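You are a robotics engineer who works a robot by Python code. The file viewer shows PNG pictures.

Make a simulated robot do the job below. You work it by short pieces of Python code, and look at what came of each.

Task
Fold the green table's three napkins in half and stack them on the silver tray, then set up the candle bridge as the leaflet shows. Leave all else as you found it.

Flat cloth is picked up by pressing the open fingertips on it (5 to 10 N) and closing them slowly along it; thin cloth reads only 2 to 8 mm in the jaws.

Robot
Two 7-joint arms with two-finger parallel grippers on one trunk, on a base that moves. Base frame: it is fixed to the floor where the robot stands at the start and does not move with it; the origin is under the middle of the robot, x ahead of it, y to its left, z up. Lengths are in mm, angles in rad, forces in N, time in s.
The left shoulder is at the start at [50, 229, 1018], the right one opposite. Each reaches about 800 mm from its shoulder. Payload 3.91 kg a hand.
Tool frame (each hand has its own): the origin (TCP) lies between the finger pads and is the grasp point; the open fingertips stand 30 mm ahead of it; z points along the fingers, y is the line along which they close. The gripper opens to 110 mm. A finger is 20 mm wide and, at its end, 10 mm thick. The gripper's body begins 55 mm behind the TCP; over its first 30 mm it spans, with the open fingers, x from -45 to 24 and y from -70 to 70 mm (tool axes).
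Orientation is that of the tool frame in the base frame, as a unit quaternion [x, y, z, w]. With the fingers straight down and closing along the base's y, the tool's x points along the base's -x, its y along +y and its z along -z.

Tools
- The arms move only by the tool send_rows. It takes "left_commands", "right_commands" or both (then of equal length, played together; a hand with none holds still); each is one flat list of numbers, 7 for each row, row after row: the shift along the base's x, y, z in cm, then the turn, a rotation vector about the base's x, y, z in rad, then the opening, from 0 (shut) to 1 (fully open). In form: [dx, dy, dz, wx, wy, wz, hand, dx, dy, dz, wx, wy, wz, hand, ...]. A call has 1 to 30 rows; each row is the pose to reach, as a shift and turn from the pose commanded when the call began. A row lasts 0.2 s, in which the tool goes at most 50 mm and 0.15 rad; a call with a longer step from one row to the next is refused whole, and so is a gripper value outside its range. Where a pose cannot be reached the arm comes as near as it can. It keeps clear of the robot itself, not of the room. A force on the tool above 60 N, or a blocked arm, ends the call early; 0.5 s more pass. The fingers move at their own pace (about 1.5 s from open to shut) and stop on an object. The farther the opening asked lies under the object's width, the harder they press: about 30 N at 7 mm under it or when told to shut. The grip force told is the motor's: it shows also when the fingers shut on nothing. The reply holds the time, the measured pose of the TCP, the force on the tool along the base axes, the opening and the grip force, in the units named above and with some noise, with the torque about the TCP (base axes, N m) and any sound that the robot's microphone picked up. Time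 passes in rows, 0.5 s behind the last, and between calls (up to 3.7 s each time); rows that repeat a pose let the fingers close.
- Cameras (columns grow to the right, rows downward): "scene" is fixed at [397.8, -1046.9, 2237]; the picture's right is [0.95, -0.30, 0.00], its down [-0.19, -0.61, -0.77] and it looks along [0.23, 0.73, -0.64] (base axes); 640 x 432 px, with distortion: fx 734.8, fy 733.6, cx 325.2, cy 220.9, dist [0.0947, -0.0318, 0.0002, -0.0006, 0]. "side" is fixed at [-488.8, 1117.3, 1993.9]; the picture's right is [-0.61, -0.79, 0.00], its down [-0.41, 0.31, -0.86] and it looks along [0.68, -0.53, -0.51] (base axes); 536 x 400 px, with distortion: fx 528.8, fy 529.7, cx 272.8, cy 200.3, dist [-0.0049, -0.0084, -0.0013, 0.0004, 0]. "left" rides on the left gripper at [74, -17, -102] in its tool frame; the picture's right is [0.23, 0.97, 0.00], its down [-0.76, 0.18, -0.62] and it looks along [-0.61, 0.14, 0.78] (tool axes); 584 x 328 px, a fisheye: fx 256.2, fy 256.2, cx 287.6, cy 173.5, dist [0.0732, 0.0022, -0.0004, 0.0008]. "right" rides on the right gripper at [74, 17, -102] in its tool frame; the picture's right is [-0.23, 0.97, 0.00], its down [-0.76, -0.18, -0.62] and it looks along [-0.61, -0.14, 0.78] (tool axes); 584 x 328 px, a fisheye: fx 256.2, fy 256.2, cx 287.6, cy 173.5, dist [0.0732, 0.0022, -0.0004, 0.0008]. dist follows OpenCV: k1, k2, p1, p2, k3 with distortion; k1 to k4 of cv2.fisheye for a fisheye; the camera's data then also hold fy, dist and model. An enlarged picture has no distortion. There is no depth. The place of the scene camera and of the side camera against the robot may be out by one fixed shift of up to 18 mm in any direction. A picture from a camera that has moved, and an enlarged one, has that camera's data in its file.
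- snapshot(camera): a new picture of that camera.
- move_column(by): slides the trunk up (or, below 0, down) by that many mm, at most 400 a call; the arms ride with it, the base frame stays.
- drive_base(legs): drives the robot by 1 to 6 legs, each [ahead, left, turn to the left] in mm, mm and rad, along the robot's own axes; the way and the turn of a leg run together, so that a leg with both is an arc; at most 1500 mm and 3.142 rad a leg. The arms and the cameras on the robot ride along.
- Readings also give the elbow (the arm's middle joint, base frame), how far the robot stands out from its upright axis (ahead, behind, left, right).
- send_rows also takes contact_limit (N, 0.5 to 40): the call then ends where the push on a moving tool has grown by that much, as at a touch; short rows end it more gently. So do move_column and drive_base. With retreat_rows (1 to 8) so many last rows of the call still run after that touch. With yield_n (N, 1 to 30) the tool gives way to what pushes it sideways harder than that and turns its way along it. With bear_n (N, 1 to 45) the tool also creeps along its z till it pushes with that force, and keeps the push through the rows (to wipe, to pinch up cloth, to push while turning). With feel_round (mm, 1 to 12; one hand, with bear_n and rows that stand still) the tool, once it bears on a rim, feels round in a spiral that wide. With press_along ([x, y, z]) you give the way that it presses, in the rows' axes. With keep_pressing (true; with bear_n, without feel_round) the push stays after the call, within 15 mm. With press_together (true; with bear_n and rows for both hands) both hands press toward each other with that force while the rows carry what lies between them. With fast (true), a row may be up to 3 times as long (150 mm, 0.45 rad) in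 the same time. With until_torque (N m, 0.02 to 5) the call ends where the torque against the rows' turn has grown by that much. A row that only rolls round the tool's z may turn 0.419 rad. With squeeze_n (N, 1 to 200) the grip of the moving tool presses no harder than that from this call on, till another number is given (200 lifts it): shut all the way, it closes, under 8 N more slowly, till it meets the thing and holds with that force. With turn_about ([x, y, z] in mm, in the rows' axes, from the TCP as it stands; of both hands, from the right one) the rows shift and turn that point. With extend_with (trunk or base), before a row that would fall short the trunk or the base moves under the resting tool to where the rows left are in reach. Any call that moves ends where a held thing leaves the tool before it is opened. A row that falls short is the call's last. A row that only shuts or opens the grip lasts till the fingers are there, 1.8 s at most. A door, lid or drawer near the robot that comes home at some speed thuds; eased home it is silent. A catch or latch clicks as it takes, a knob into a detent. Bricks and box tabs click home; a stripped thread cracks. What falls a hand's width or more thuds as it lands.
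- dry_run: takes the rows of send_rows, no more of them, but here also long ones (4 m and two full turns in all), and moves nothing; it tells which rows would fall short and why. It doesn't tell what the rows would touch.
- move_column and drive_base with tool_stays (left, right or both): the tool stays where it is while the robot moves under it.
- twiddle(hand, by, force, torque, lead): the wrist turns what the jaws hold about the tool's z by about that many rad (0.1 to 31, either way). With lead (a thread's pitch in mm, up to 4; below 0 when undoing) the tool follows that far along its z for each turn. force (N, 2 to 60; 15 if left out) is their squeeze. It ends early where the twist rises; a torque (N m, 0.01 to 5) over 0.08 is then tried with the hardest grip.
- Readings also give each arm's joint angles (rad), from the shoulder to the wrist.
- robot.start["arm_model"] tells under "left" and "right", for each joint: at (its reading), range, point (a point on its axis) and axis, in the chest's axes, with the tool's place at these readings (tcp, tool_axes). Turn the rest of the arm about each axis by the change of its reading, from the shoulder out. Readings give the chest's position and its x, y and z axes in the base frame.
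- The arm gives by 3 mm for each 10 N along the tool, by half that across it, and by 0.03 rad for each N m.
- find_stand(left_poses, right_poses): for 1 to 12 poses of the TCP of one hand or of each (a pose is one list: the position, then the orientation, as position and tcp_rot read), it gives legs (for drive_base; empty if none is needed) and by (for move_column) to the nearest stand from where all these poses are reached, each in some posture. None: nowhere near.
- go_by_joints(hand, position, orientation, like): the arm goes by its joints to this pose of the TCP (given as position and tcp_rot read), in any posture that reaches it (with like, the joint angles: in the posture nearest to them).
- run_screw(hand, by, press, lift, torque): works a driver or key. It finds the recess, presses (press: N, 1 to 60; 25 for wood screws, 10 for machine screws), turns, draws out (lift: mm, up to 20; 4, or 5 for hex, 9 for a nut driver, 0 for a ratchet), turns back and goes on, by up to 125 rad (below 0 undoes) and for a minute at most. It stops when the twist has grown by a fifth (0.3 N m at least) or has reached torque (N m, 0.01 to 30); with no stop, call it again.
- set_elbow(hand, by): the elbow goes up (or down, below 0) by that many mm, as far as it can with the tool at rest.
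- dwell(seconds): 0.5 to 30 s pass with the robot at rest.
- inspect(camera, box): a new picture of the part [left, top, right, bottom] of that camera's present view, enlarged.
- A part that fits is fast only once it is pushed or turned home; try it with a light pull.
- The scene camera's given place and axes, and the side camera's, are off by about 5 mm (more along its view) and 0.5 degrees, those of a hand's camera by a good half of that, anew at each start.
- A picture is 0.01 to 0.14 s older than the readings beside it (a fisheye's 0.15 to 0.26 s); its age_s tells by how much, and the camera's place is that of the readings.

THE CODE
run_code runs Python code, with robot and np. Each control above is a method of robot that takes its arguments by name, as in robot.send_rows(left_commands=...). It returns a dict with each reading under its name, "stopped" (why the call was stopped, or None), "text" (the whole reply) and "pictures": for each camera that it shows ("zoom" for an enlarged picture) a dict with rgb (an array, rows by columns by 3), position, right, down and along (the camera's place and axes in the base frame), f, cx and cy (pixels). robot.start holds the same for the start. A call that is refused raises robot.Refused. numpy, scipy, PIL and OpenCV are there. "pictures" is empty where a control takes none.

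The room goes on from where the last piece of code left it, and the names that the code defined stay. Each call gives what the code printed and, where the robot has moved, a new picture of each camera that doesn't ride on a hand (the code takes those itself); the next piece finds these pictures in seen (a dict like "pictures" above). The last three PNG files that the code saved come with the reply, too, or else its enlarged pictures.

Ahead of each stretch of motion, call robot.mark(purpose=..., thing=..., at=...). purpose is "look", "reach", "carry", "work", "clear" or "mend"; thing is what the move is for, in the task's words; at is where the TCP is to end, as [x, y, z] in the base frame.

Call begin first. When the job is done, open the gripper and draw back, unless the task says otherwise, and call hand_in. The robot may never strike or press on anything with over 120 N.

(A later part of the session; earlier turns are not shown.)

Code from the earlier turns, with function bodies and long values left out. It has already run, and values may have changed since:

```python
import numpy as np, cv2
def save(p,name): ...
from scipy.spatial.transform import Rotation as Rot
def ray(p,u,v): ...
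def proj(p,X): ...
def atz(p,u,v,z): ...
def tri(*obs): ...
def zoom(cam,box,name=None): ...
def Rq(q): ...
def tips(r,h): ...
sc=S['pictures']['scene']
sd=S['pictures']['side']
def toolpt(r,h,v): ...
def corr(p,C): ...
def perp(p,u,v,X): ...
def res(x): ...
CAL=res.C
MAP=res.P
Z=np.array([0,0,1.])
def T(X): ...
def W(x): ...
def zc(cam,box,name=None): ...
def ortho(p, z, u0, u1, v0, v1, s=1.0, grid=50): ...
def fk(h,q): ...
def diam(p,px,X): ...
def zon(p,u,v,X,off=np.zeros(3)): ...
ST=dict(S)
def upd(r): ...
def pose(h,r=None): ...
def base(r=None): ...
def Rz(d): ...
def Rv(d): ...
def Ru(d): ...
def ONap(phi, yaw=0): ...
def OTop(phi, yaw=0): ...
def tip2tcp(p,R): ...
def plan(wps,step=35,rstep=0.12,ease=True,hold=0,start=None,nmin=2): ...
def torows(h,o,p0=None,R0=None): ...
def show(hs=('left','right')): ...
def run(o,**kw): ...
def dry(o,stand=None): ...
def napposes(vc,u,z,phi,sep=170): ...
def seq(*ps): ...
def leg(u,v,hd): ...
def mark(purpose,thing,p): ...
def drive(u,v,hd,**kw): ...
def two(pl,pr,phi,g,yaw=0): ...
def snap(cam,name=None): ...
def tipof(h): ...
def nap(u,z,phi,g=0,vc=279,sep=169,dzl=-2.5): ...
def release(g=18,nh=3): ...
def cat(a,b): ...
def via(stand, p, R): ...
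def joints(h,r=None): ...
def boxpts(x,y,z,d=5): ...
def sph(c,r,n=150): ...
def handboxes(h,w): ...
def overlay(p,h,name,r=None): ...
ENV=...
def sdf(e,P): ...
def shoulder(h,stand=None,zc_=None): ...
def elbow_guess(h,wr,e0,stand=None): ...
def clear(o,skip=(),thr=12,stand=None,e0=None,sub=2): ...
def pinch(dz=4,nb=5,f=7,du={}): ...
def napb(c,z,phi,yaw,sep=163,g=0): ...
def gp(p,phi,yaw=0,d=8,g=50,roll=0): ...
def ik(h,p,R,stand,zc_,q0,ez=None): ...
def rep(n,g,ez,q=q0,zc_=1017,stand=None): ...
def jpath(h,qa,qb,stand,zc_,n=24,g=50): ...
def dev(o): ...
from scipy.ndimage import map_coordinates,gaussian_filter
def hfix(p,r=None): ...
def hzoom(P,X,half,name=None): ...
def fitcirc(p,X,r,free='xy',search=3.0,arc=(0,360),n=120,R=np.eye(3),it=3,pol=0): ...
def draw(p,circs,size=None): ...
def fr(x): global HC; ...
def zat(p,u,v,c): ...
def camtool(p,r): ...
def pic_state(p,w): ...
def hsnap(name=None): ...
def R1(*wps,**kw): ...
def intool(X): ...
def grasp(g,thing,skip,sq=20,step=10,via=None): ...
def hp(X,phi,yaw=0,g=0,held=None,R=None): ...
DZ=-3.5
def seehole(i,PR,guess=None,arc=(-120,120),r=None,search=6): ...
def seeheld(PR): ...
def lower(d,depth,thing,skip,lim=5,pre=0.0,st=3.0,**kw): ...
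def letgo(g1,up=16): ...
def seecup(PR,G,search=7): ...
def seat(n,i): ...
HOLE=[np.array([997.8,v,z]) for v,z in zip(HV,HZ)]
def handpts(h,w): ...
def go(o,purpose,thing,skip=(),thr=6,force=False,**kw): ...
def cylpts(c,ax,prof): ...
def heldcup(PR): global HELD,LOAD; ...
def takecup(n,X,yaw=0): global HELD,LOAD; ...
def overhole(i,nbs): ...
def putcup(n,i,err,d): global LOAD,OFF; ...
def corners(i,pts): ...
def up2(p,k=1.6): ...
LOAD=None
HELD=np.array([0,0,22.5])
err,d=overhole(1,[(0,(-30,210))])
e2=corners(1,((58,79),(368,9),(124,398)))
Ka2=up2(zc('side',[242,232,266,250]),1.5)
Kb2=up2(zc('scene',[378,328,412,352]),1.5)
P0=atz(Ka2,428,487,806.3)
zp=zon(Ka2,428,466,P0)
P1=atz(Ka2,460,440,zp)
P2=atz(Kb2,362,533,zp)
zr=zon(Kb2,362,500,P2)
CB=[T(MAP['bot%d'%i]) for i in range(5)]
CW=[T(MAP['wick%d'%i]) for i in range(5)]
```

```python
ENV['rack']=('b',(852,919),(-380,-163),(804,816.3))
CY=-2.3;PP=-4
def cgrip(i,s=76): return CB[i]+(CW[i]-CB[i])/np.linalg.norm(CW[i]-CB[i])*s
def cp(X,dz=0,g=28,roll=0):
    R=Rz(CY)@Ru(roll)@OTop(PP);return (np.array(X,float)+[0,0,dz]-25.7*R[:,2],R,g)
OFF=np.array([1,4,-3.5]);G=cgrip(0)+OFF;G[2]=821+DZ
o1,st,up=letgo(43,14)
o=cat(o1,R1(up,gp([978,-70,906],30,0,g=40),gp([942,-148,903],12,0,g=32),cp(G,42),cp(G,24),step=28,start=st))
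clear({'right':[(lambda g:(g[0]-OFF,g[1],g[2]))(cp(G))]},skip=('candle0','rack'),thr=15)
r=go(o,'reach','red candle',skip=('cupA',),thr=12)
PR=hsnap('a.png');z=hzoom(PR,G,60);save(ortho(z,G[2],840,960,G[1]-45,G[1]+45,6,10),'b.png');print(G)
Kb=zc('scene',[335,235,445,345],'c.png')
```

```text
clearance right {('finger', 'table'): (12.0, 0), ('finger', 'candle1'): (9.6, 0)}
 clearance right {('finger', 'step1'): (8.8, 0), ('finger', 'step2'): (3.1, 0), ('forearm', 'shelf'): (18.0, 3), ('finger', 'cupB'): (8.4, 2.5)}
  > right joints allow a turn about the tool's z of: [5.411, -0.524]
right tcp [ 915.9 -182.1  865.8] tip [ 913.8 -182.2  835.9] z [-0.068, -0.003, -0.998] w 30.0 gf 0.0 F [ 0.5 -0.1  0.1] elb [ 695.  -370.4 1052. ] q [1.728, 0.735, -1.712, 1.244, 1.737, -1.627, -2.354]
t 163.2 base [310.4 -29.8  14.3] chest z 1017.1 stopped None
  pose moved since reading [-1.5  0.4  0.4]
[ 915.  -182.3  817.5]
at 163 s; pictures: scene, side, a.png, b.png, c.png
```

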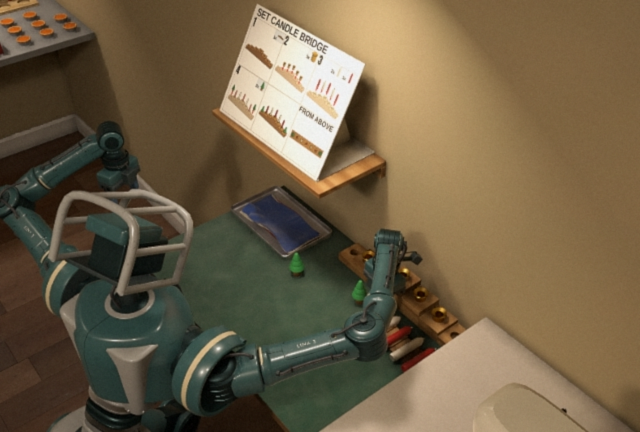

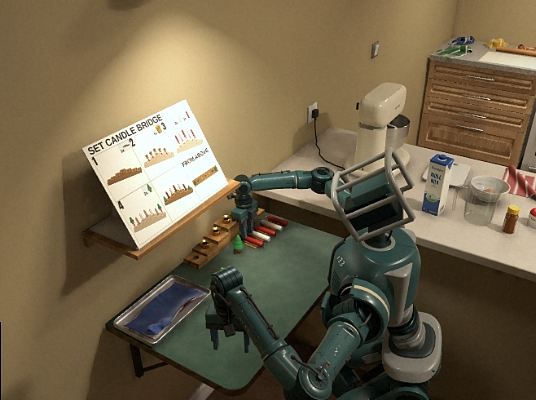

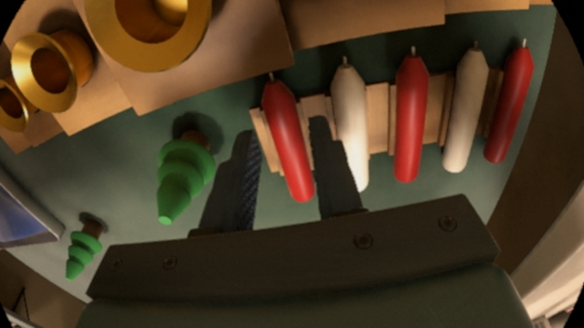

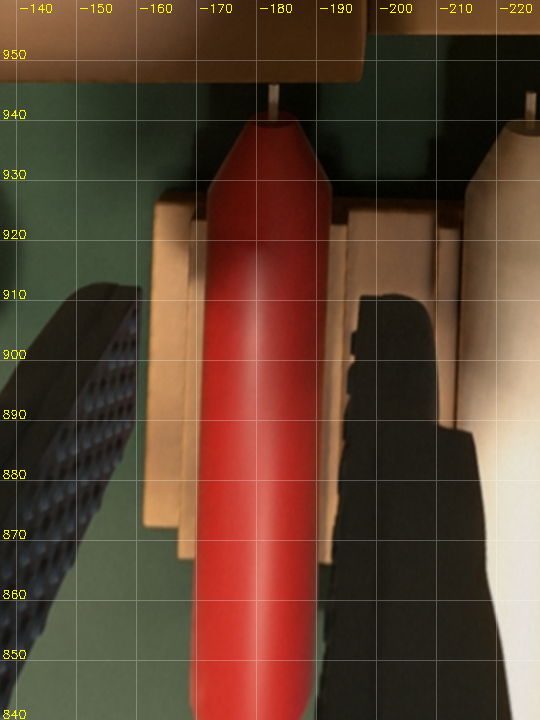

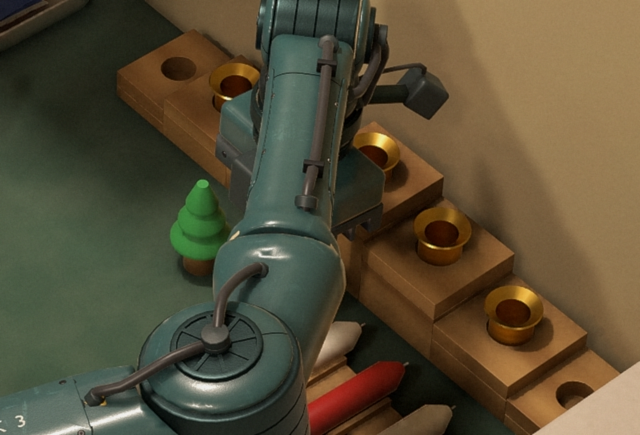

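```python
def seecandle(PR,G,name='b.png'):
    z=hzoom(PR,G,60);s=6;u1=G[0]+45;v1=G[1]+30
    im=ortho(z,G[2],u1-120,u1,v1-60,v1,s,0).astype(float);im=gaussian_filter(np.log(im+15),(3,1,0));gr=np.linalg.norm(np.gradient(im,axis=1),axis=2)
    rows=np.arange(int(36*s),int(95*s),3);best=(0,)
    for v0 in np.arange(-7,7,0.1):
        for a in np.radians(np.arange(-5,0.6,0.25)):
            for rr in(10.1,10.3,10.5,10.7):
                vv=G[1]+v0+(u1-rows/s-G[0])*np.tan(a);sc_=[np.mean(np.sqrt(map_coordinates(gr,[rows,(v1-vv-sg*rr)*s],order=1))) for sg in(-1,1)]
                if sc_[0]*sc_[1]>best[0]: best=(sc_[0]*sc_[1],v0,np.degrees(a),rr)
    out=ortho(z,G[2],u1-120,u1,v1-60,v1,s,10)
    for sg in(-1,1):
        for r_ in rows[::6]: cv2.circle(out,(int(round((v1-G[1]-best[1]-(u1-r_/s-G[0])*np.tan(np.radians(best[2]))-sg*best[3])*s)),int(r_)),1,(0,255,255),-1)
    save(out,name);print('candle v',round(G[1]+best[1],1),'dv',round(best[1],1),'yaw',round(best[2],2),'r',best[3]);return G+[0,best[1],0]
print(seecandle(PR,G))
def onrails(X,thing,i,roll=0,g=24):
    p,R=pose('right');t=cp(X,0,g,roll);h=(p-t[0])[2];n=int(np.ceil((h-4)/4.5))
    L=[(t[0]+[0,0,h-3],t[1],g)]+[(t[0]+[0,0,z],t[1],g) for z in list(np.linspace(h-3,3,n+1)[1:])+[1,-1,-3,-4.5]]
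    r=go({'right':L},'reach',thing,skip=('candle%d'%i,'rack'),contact_limit=3);print('tip z over rails',round(tipof('right')[2]-OFF[2]-816.2-0.7,1));return r
X=np.array([916.4,-182.0,817.5])
r=onrails(X,'red candle',0)
PR=hsnap();hzoom(PR,X,45,'a.png');Ka=up2(zc('side',[238,226,268,250]),1.4);save(Ka,'c.png')
```

```text
candle v -181.7 dv 0.6 yaw -2.25 r 10.1
[ 915.  -181.7  817.5]
 clearance right {}
  > right joints allow a turn about the tool's z of: [5.411, -0.524]
  > stopped in row 10 (right hand): the force on the tool changed by as much as was asked; the commanded pose now lies on the row's line, as far along as the tool got
right tcp [ 920.1 -182.3  844.2] tip [ 917.9 -182.   814.3] z [-0.071, 0.01, -0.997] w 24.0 gf 0.1 F [-0.2 -0.   0.5] elb [ 696.3 -369.  1041. ] q [1.681, 0.731, -1.707, 1.223, 1.724, -1.587, -2.374]
t 165.6 base [310.4 -29.8  14.3] chest z 1017.1 stopped stopped in row 10 (right hand): the force on the tool changed by as much as was asked; the commanded pose now lies on the row's line, as far along as the tool got
tip z over rails 0.9
at 166 s; pictures: scene, side, b.png, a.png, c.png
```

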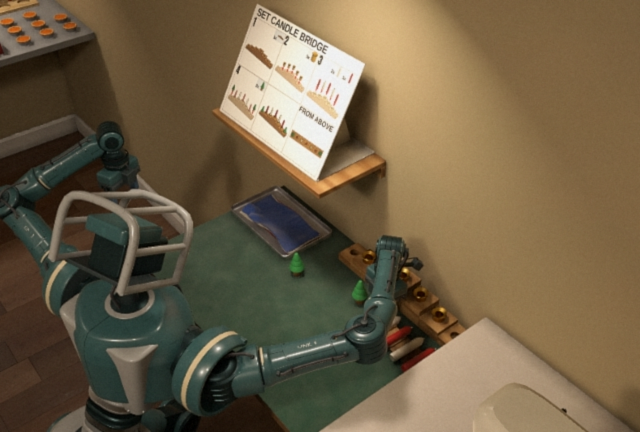

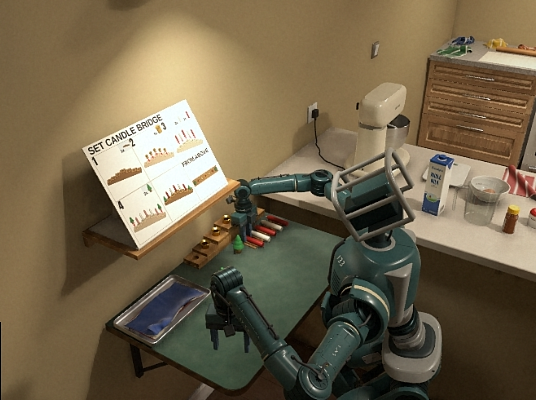

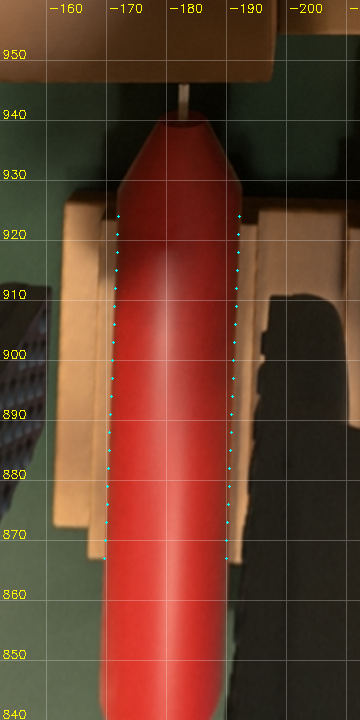

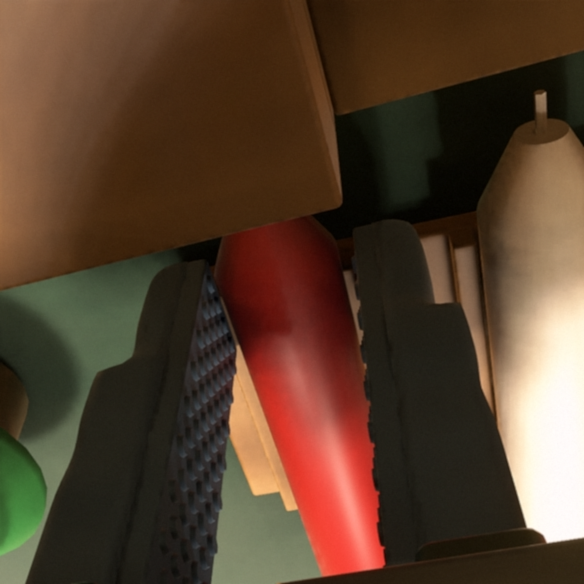

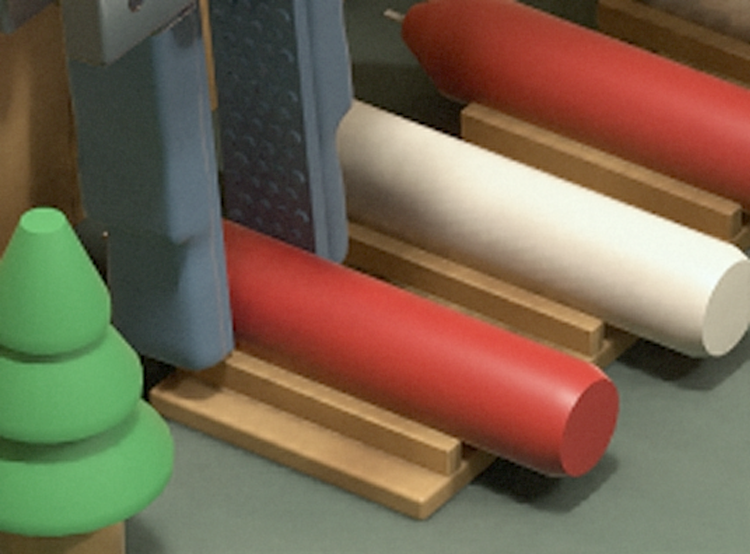

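```python
def shutcandle(i,thing):
    global HELD,LOAD,AX
    p,R=pose('right');r=go({'right':[(p,R,0)]*2},'reach',thing,skip=('candle%d'%i,'rack'),squeeze_n=24)
    assert 17<ST['right_gripper_width']<21.8
    p,R=pose('right');AX=R.T@Rz(CY)@[1,0,0];HELD=np.array([0,0,25.7])
    LOAD=cylpts(HELD,AX,[(h,10.3) for h in range(-77,12,8)]+[(-77,4),(24,4),(29,1)])
def upR(yaw,phi=90):
    "tool orientation with the held candle raised by phi from lying"
    a=np.degrees(np.arctan2(AX[2],AX[0]));return OTop(phi-(-a) if False else phi+PP,yaw)
def cu(X,phi,yaw,g=0): return hp(X,0,R=upR(yaw,phi),g=g)
shutcandle(0,'red candle');print(AX.round(3).tolist(),(upR(0)@AX).round(3).tolist())
p,R=pose('right');X0=p+R@HELD
OFF=np.array([1,4,-3.5]);H=HOLE[1]+OFF
o=R1((p+[0,0,22],R,0),cu(X0+[0,2,62],8,-2),cu([925,-152,940],42,0),cu([953,-85,972],76,0),cu(H+[-10,-4,122],90,0),cu(H+[0,0,106],90,0),step=26,rstep=0.11)
print(len(o['right']))
r=go(o,'carry','red candle',skip=('candle0',),thr=12)
PR=hsnap('a.png')
def fzoom(cam,X,half,k=1.3,ar=1.0):
    P=corr(sc if cam=='scene' else sd,CAL);c=proj(P,W(X))[0];hp_=half*P['f']/np.linalg.norm(W(X)-P['position'])
    return up2(zc(cam,np.round([c[0]-hp_*ar,c[1]-hp_,c[0]+hp_*ar,c[1]+hp_])),k)
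Va=fzoom('scene',HOLE[1]+[0,0,75],55);Vb=fzoom('side',HOLE[1]+[0,0,75],70);save(Va,'b.png');save(Vb,'c.png')
```

```text
clearance right {}
  > right joints allow a turn about the tool's z of: [5.411, -0.524]
right tcp [ 920.1 -182.2  844.3] tip [ 918.  -181.8  814.4] z [-0.071, 0.012, -0.997] w 19.6 gf 23.8 F [-0.   0.2  0.4] elb [ 696.3 -369.  1041. ] q [1.681, 0.731, -1.705, 1.223, 1.724, -1.587, -2.372]
t 166.4 base [310.4 -29.8  14.3] chest z 1017.1 stopped None
[0.997, -0.0, -0.071] [-0.002, 0.0, 1.0]
18
 clearance right {('finger', 'rack'): (7.9, 0), ('load', 'rack'): (2.3, 0), ('load', 'tree2'): (8.5, 10.5), ('load', 'cupA'): (9.0, 17)}
  > right joints allow a turn about the tool's z of: [5.76, -2.269]
right tcp [972.6 -31.3 947.3] tip [1002.5  -31.5  945.2] z [0.997, -0.007, -0.07] w 19.6 gf 23.5 F [ 0.5  0.  -0.1] elb [ 716.8 -312.5 1039.1] q [1.672, 0.536, -1.881, 1.717, 0.079, -1.4, -1.312]
t 170.5 base [310.4 -29.8  14.3] chest z 1017.4 stopped None
at 170 s; pictures: scene, side, a.png, b.png, c.png
```

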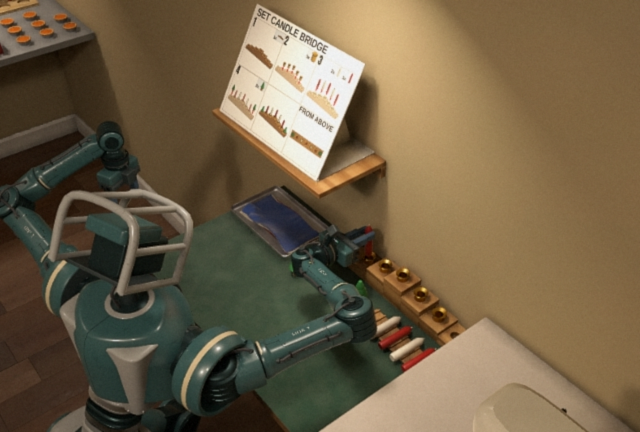

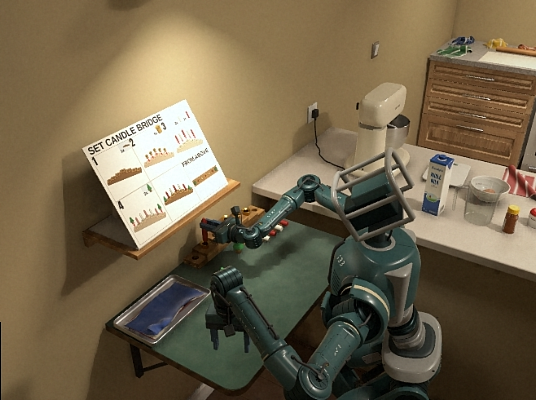

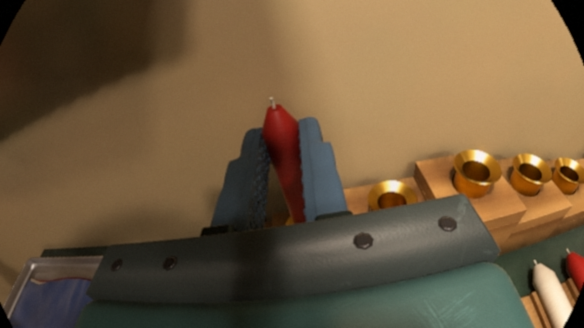

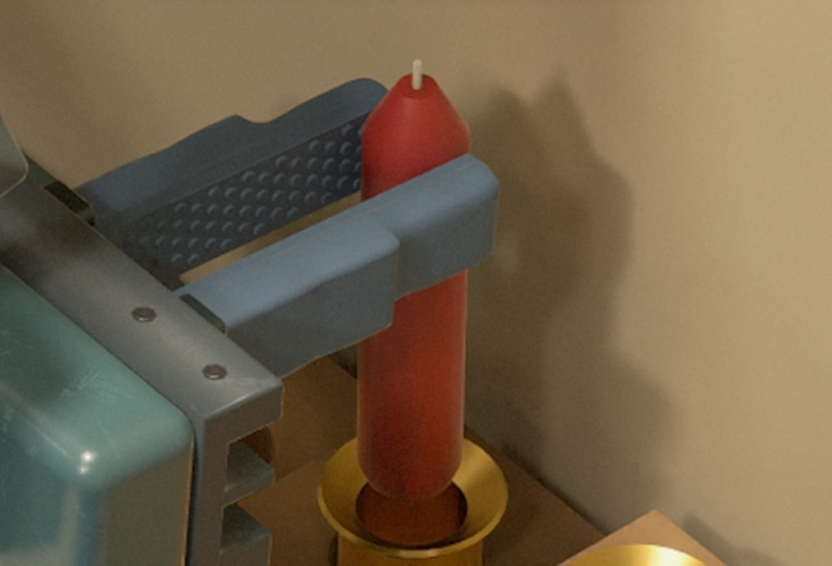

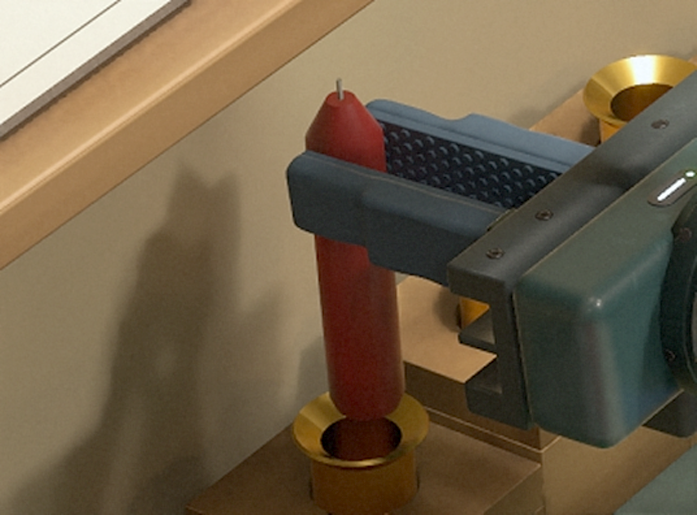

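```python
def silh(p,C,z0,z1,rr=10.2,srch=5):
    "offset (along the camera's level right axis) at the height of C, and slope, of an upright rod"
    o_=T(p['position']);d=C-o_;e=np.array([d[1],-d[0],0]);e/=np.linalg.norm(e)
    im=gaussian_filter(np.log(p['rgb']+15.),(1.2,1.2,0));hs=np.linspace(z0,z1,30);xs=np.arange(-20,20.01,0.1)
    P=C+hs[:,None,None]*Z+xs[None,:,None]*e;uv=proj(p,W(P.reshape(-1,3))).reshape(len(hs),len(xs),2)
    val=np.stack([map_coordinates(im[...,c],[uv[...,1],uv[...,0]],order=1,mode='nearest') for c in range(3)],-1);gr=np.linalg.norm(np.gradient(val,axis=1),axis=2)
    best=(0,);k=np.arange(len(hs));hm=hs.mean()
    for x0 in np.arange(-srch,srch,0.1):
        for a in np.arange(-0.07,0.071,0.004):
            s_=[np.mean(np.sqrt(map_coordinates(gr,[k,(x0+a*(hs-hm)+sg*rr+20)*10],order=1))) for sg in(-1,1)]
            if s_[0]*s_[1]>best[0]: best=(s_[0]*s_[1],x0,a)
    pts=[C+h*Z+(best[1]+best[2]*(h-hm)+sg*rr)*e for h in hs[::3] for sg in(-1,1)]
    return e,best[1]-best[2]*hm,best[2],pts
def dots(im,p,pts):
    for q in proj(p,W(np.array(pts))): cv2.circle(im,tuple(np.round(q).astype(int).tolist()),1,(0,255,0),-1)
    return im
def aim(i,z0=(18,14),z1=(45,50),rimz=20,rr=10.2):
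    E=[];b=[];a=[];ims=[]
    for k,(cam,half) in enumerate((('scene',42),('side',55))):
        p=fzoom(cam,HOLE[i]+[0,0,52],half);C0=HOLE[i]+[0,0,rimz]
        az=np.degrees(np.arctan2(*(T(p['position'])-C0)[[1,0]]))
        C,r_,e_,f_=fitcirc(p,C0,18.7,'xy',search=2.5,arc=(az-125,az+125),it=4)
        e,x0,sl,pts=silh(p,C,z0[k],z1[k],rr);E.append(e[:2]);b.append(x0);a.append(sl);print(cam,'cup',C-C0,e_,f_,'off',round(x0,2),'slope',round(sl,3))
        im=dots(draw(p,[(C,18.7)]),p,pts);ims.append(im[:, (im.shape[1]-im.shape[0])//2:][:,:im.shape[0]])
    hmin=min(x.shape[0] for x in ims);save(np.hstack([x[:hmin] for x in ims]),'b.png')
    off=np.linalg.solve(np.array(E),b);tilt=np.linalg.solve(np.array(E),a);print('candle - cup at rim',off.round(2).tolist(),'lean deg',np.degrees(tilt).round(2).tolist());return off,tilt
off,tilt=aim(1)
Xw,e=tri((Va,417,62),(Vb,339,80));print('wick',T(Xw)-HOLE[1],e,'told grip',pose('right')[0]+pose('right')[1]@HELD)
```

```text
scene cup [ 1.4 -0.5  0. ] 0.3 0.6 off -0.76 slope -0.014
side cup [ 0.9 -1.4  0. ] 0.38 0.52 off 2.55 slope -0.014
candle - cup at rim [-2.23, -1.31] lean deg [0.02, 1.21]
wick [ -2.1  -0.2 132.1] [0.0, 0.0] told grip [997.1 -31.1 944.8]
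at 170 s; pictures: b.png
```

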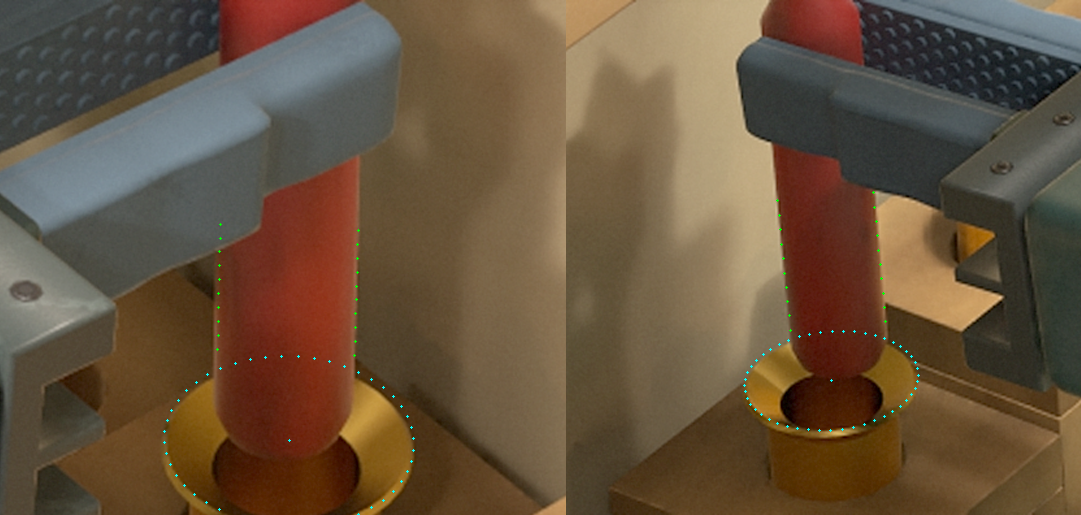

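```python
def insert(i,off,tilt,gap,thing,skip,depth=30.5,L=77,lim=5):
    p,R=pose('right');ax=R@AX;B=p+R@HELD-L*ax
    dR=Rot.from_rotvec([tilt[1],-tilt[0],0]).as_matrix();R2=dR@R;p2=B+dR@(p-B)-[off[0],off[1],0]
    tot=gap+depth;zs=[1.5,min(gap+1,6)]+list(np.linspace(min(gap+1,6),tot-3,int(np.ceil((tot-9)/4.5))+1)[1:])+[tot-0.5,tot+1.5,tot+3.5]
    r=go({'right':[(p2-[0,0,z],R2,0) for z in zs]},'carry',thing,skip=skip,contact_limit=lim)
    q,Rq_=pose('right');dz=B[2]-(q+Rq_@HELD-L*(Rq_@AX))[2];print('in by',round(dz-gap,1),'moment',ST['right_moment']);return dz-gap
dep=insert(1,np.array([-2.3,-1.2]),np.radians([-0.3,1.0]),6.8,'red candle',('candle0','cupA','step1'))
Va=fzoom('scene',HOLE[1]+[0,0,50],55);Vb=fzoom('side',HOLE[1]+[0,0,50],70);save(Va,'b.png');save(Vb,'c.png')
```

```text
clearance right {}
  > right joints allow a turn about the tool's z of: [5.76, -2.269]
  > stopped in row 6 (right hand): the force on the tool changed by as much as was asked; the commanded pose now lies on the row's line, as far along as the tool got
right tcp [975.5 -31.9 932.6] tip [1005.4  -32.1  930.3] z [0.997, -0.006, -0.075] w 19.6 gf 24.0 F [ 0.3  0.3 -0.7] elb [ 717.2 -310.8 1033.9] q [1.653, 0.529, -1.901, 1.698, 0.059, -1.389, -1.264]
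t 172.2 base [310.4 -29.8  14.4] chest z 1017.4 stopped stopped in row 6 (right hand): the force on the tool changed by as much as was asked; the commanded pose now lies on the row's line, as far along as the tool got
in by 7.3 moment [0.06, 0.0, 0.04]
at 172 s; pictures: scene, side, b.png, c.png
```

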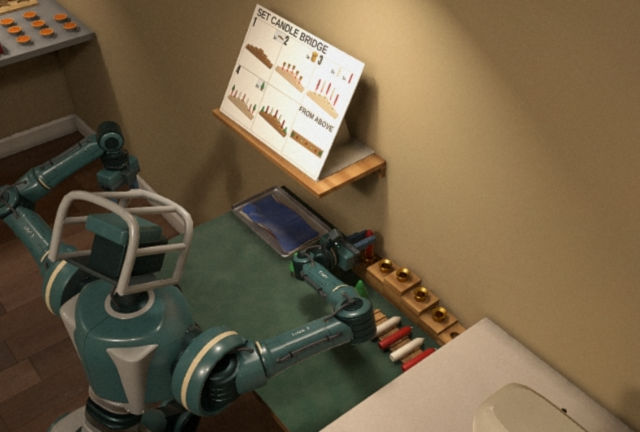

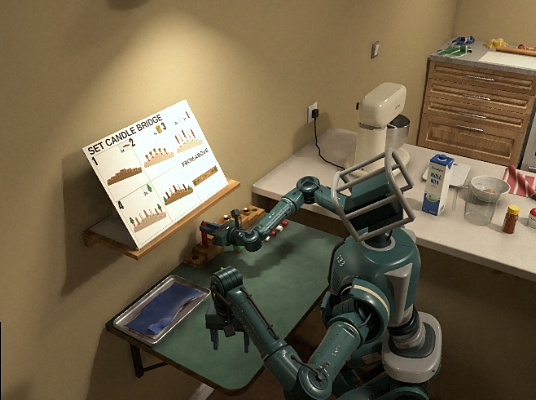

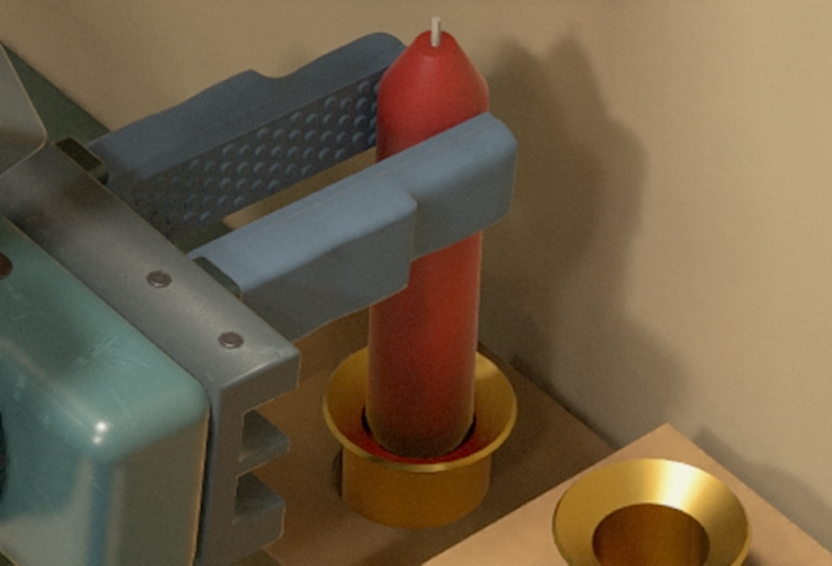

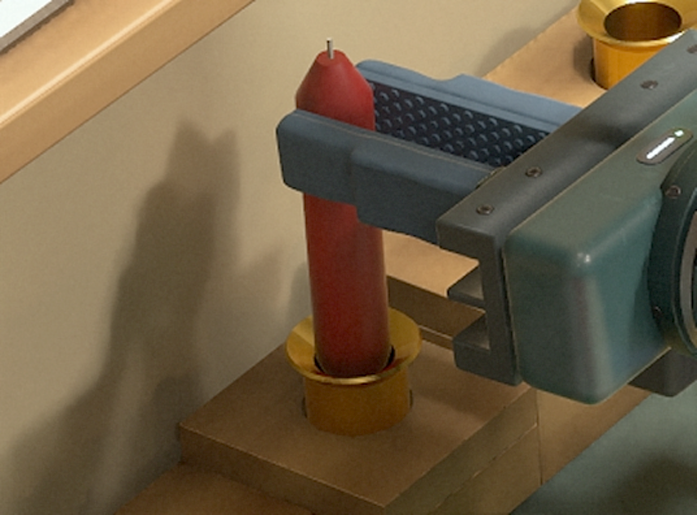

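```python
off,tilt=aim(1,z0=(8,6),z1=(32,38))
Xw,e=tri((Va,436,19),(Vb,330,39));print('wick',T(Xw)-HOLE[1],e)
Va2=fzoom('scene',HOLE[1]+[0,0,18],22,1.5);Vb2=fzoom('side',HOLE[1]+[0,0,18],24,1.5);save(Va2,'a.png');save(Vb2,'c.png')
```

```text
scene cup [ 1.7 -0.4  0. ] 0.3 0.57 off 0.16 slope 0.002
side cup [ 1.5 -1.8  0. ] 0.25 0.61 off 0.21 slope -0.014
candle - cup at rim [-0.04, -0.28] lean deg [0.62, 0.51]
wick [  0.7  -1.1 117.9] [0.0, 0.0]
at 172 s; pictures: b.png, a.png, c.png
```

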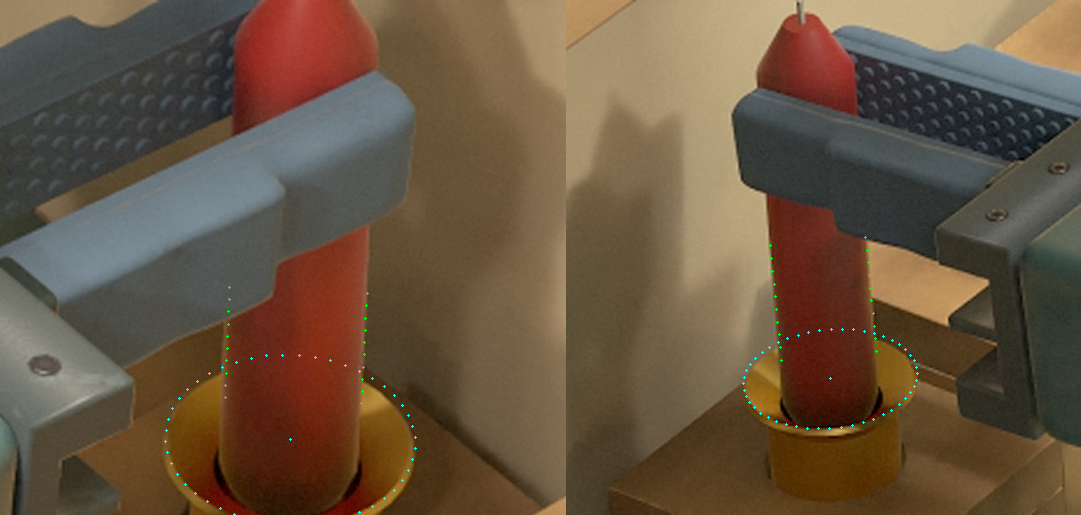

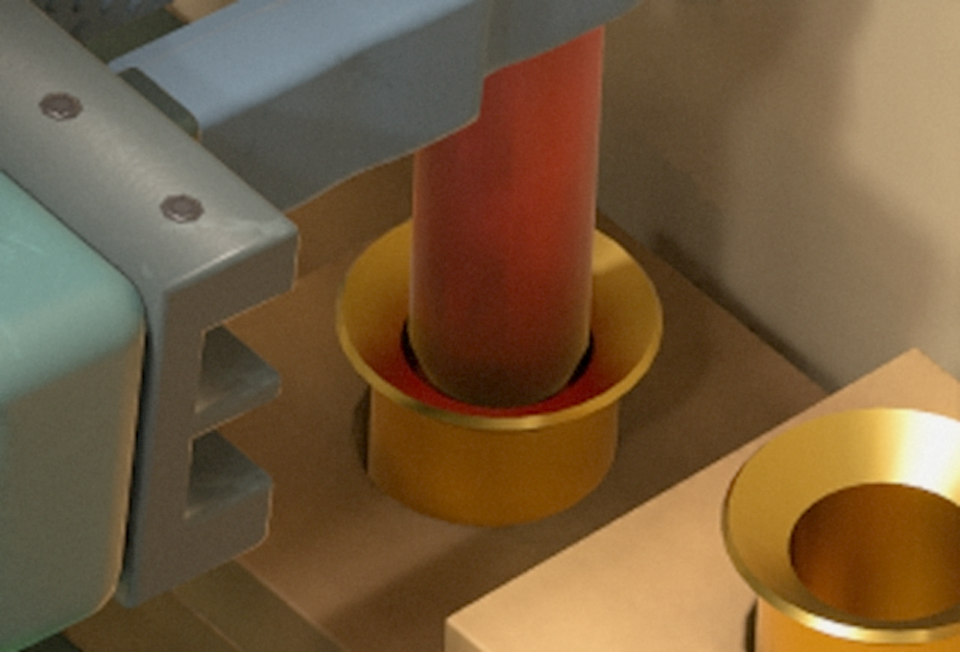

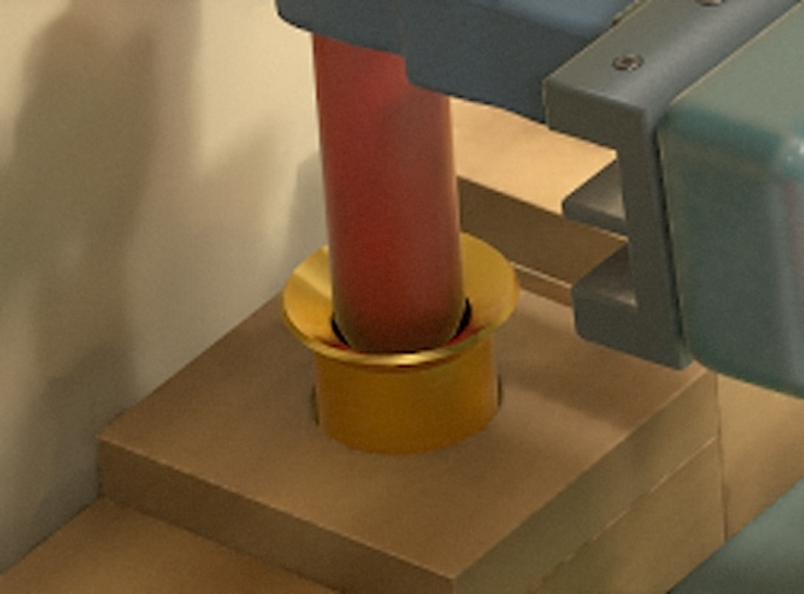

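```python
def press(dist,lim,thing,st=2.5,d=(0,0),**kw):
    p,R=pose('right');n=int(np.ceil(dist/st));p0=p.copy();p=p+[d[0],d[1],0]
    r=go({'right':[(p-[0,0,dist*(k+1)/n],R,0) for k in range(n)]},'work',thing,skip=tuple(ENV),contact_limit=lim,**kw)
    dz=p0[2]-pose('right')[0][2];print('went down',round(dz,1),'moment',ST['right_moment']);return dz
dz=press(27,18,'red candle',squeeze_n=40)
Va=fzoom('scene',HOLE[1]+[0,0,50],55);Vb=fzoom('side',HOLE[1]+[0,0,50],70);save(Va,'b.png');save(Vb,'c.png')
```

```text
clearance right {}
  > right joints allow a turn about the tool's z of: [5.585, -2.269]
right tcp [975.1 -31.5 912.1] tip [1005.   -31.7  910.2] z [0.998, -0.006, -0.064] w 19.6 gf 23.5 F [-1.9 -0.5  8.2] elb [ 718.  -306.5 1020.1] q [1.606, 0.517, -1.916, 1.677, 0.003, -1.396, -1.227]
t 174.8 base [310.4 -29.8  14.3] chest z 1017.5 stopped None
went down 20.5 moment [0.01, -0.05, 0.01]
at 175 s; pictures: scene, side, b.png, c.png
```

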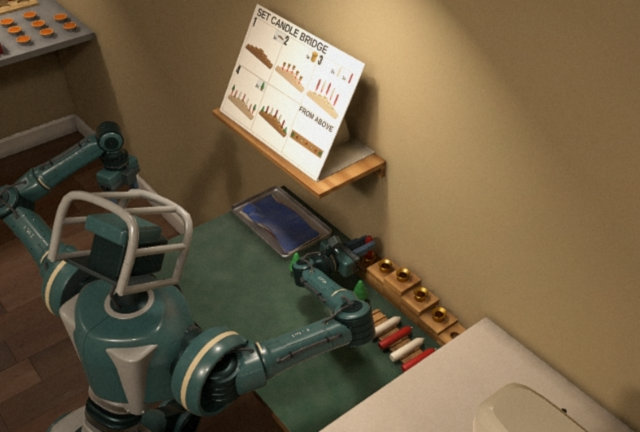

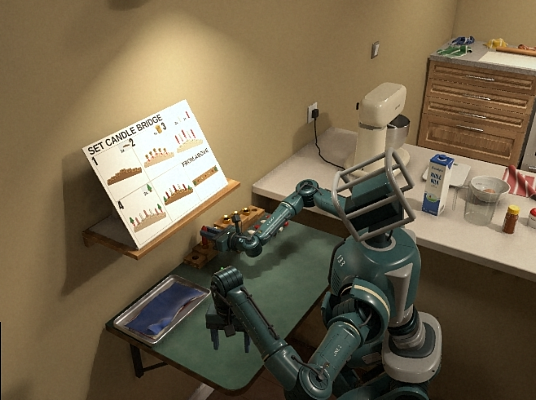

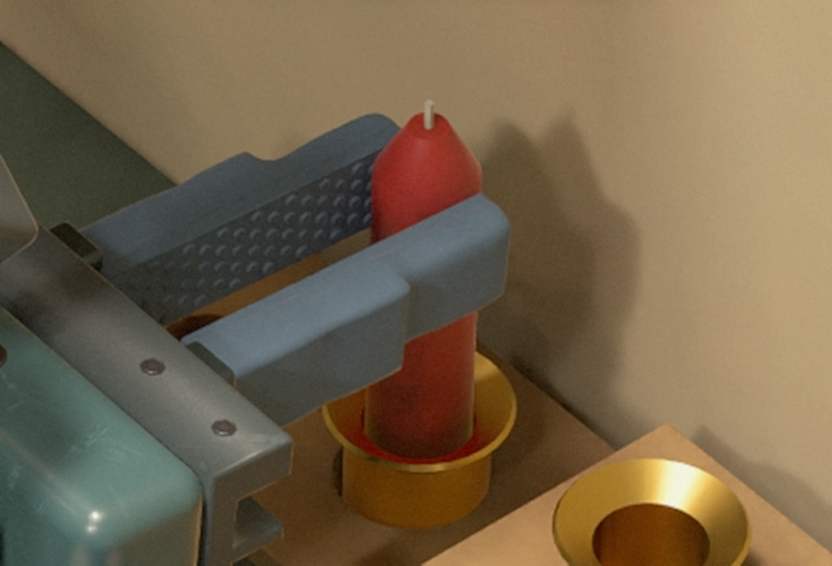

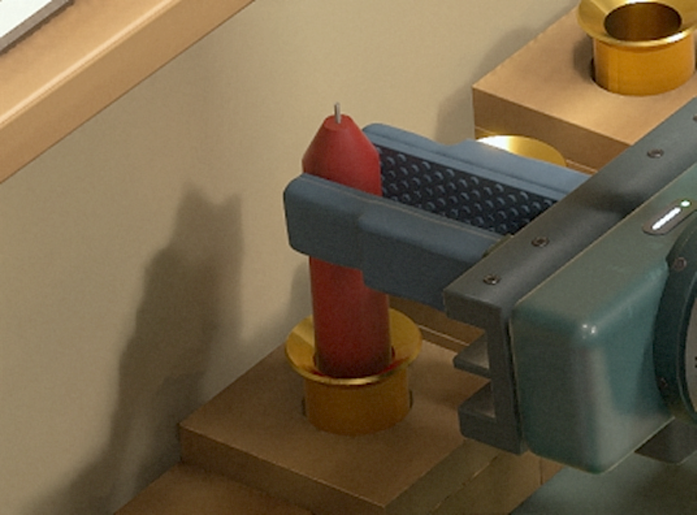

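```python
Xw,e=tri((Va,429,102),(Vb,337,104));print('wick',T(Xw)-HOLE[1],e)
dz=press(12,8,'red candle',st=2)
Va=fzoom('scene',HOLE[1]+[0,0,50],55);Vb=fzoom('side',HOLE[1]+[0,0,50],70);save(Va,'b.png');save(Vb,'c.png')
```

```text
wick [-0.1 -1.  97.5] [0.0, 0.0]
 clearance right {}
  > right joints allow a turn about the tool's z of: [5.76, -2.269]
  > stopped in row 6 (right hand): the force on the tool changed by as much as was asked; the commanded pose now lies on the row's line, as far along as the tool got
right tcp [975.8 -31.3 909.5] tip [1005.8  -31.6  907.8] z [0.998, -0.008, -0.056] w 19.6 gf 23.7 F [ 0.4 -0.   2.9] elb [ 718.3 -305.6 1018. ] q [1.597, 0.513, -1.915, 1.67, -0.007, -1.4, -1.222]
t 176.4 base [310.4 -29.8  14.3] chest z 1017.4 stopped stopped in row 6 (right hand): the force on the tool changed by as much as was asked; the commanded pose now lies on the row's line, as far along as the tool got
went down 2.6 moment [0.02, -0.13, -0.05]
at 176 s; pictures: scene, side, b.png, c.png
```

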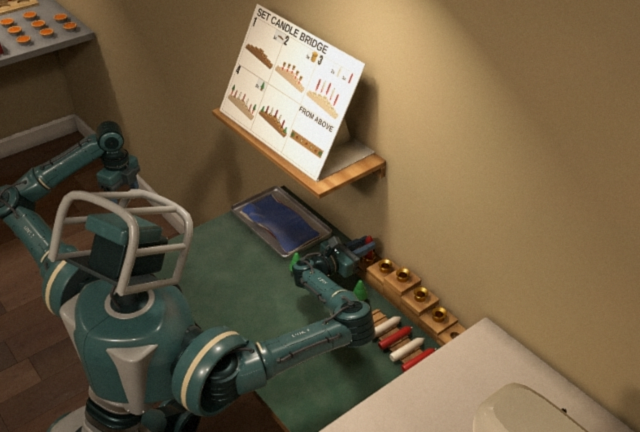

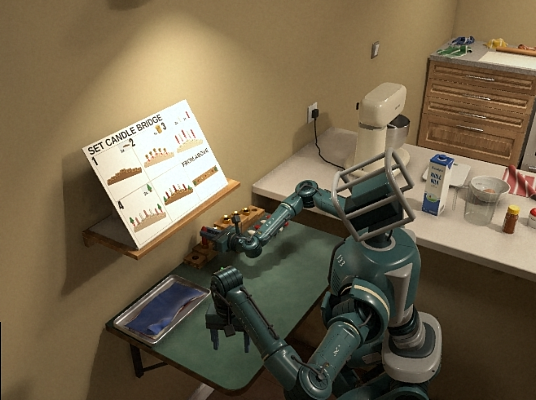

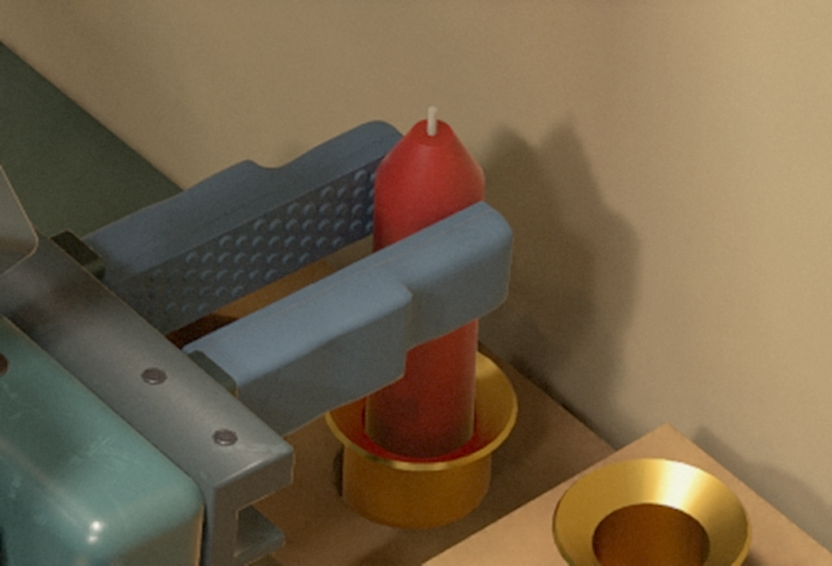

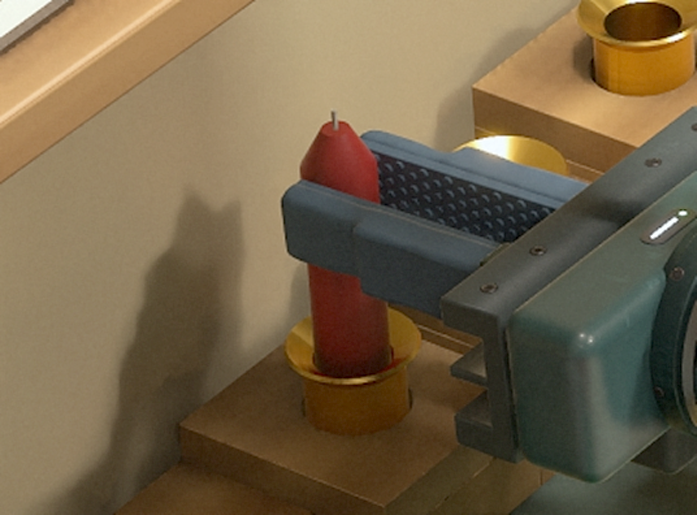

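```python
Xw,e=tri((Va,433,108),(Vb,334,112));print('wick',T(Xw)-HOLE[1],e)
def stand_(j,i):
    global LOAD
    ENV['candle%d'%j]=('k',HOLE[i]+[0,0,0],HOLE[i]+[0,0,86],10.3);LOAD=None
def cw(X,phi,yaw,g): 
    R=OTop(phi,yaw);return (np.array(X,float)-25.7*R[:,2],R,g)
stand_(0,1)
p,R=pose('right');X0=p+R@HELD;o1={'right':[(p+[0,0,1.5],R,36)]};st={'right':o1['right'][-1]}
OFF=np.array([2,4,-3]);G=cgrip(1)+OFF;G[2]=821+DZ
o=cat(o1,R1((p+[-26,0,6],R,36),cw([948,-62,946],72,0,34),cw([924,-160,940],38,0,30),cp(G,58,30),cp(G,24,30),step=32,rstep=0.13,start=st))
print(len(o['right']))
r=go(o,'reach','white candle',thr=12)
PR=hsnap('a.png');X=seecandle(PR,G)
Va=fzoom('scene',HOLE[1]+[0,0,45],60);save(Va,'c.png')
```

```text
wick [ 1.1 -0.7 94.9] [0.2, 0.2]
20
 clearance right {('finger', 'candle0'): (7.0, 1)}
  > right joints allow a turn about the tool's z of: [5.411, -0.524]
right tcp [ 915.9 -226.2  865.3] tip [ 913.3 -226.1  835.4] z [-0.085, 0.005, -0.996] w 29.6 gf 0.0 F [ 0.3 -0.3  0.2] elb [ 683.  -396.1 1046.8] q [1.707, 0.826, -1.681, 1.246, 1.717, -1.656, -2.445]
t 180.8 base [310.4 -29.8  14.3] chest z 1018.4 stopped None
candle v -225.3 dv 0.7 yaw -2.0 r 10.1
at 181 s; pictures: scene, side, a.png, b.png, c.png
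```

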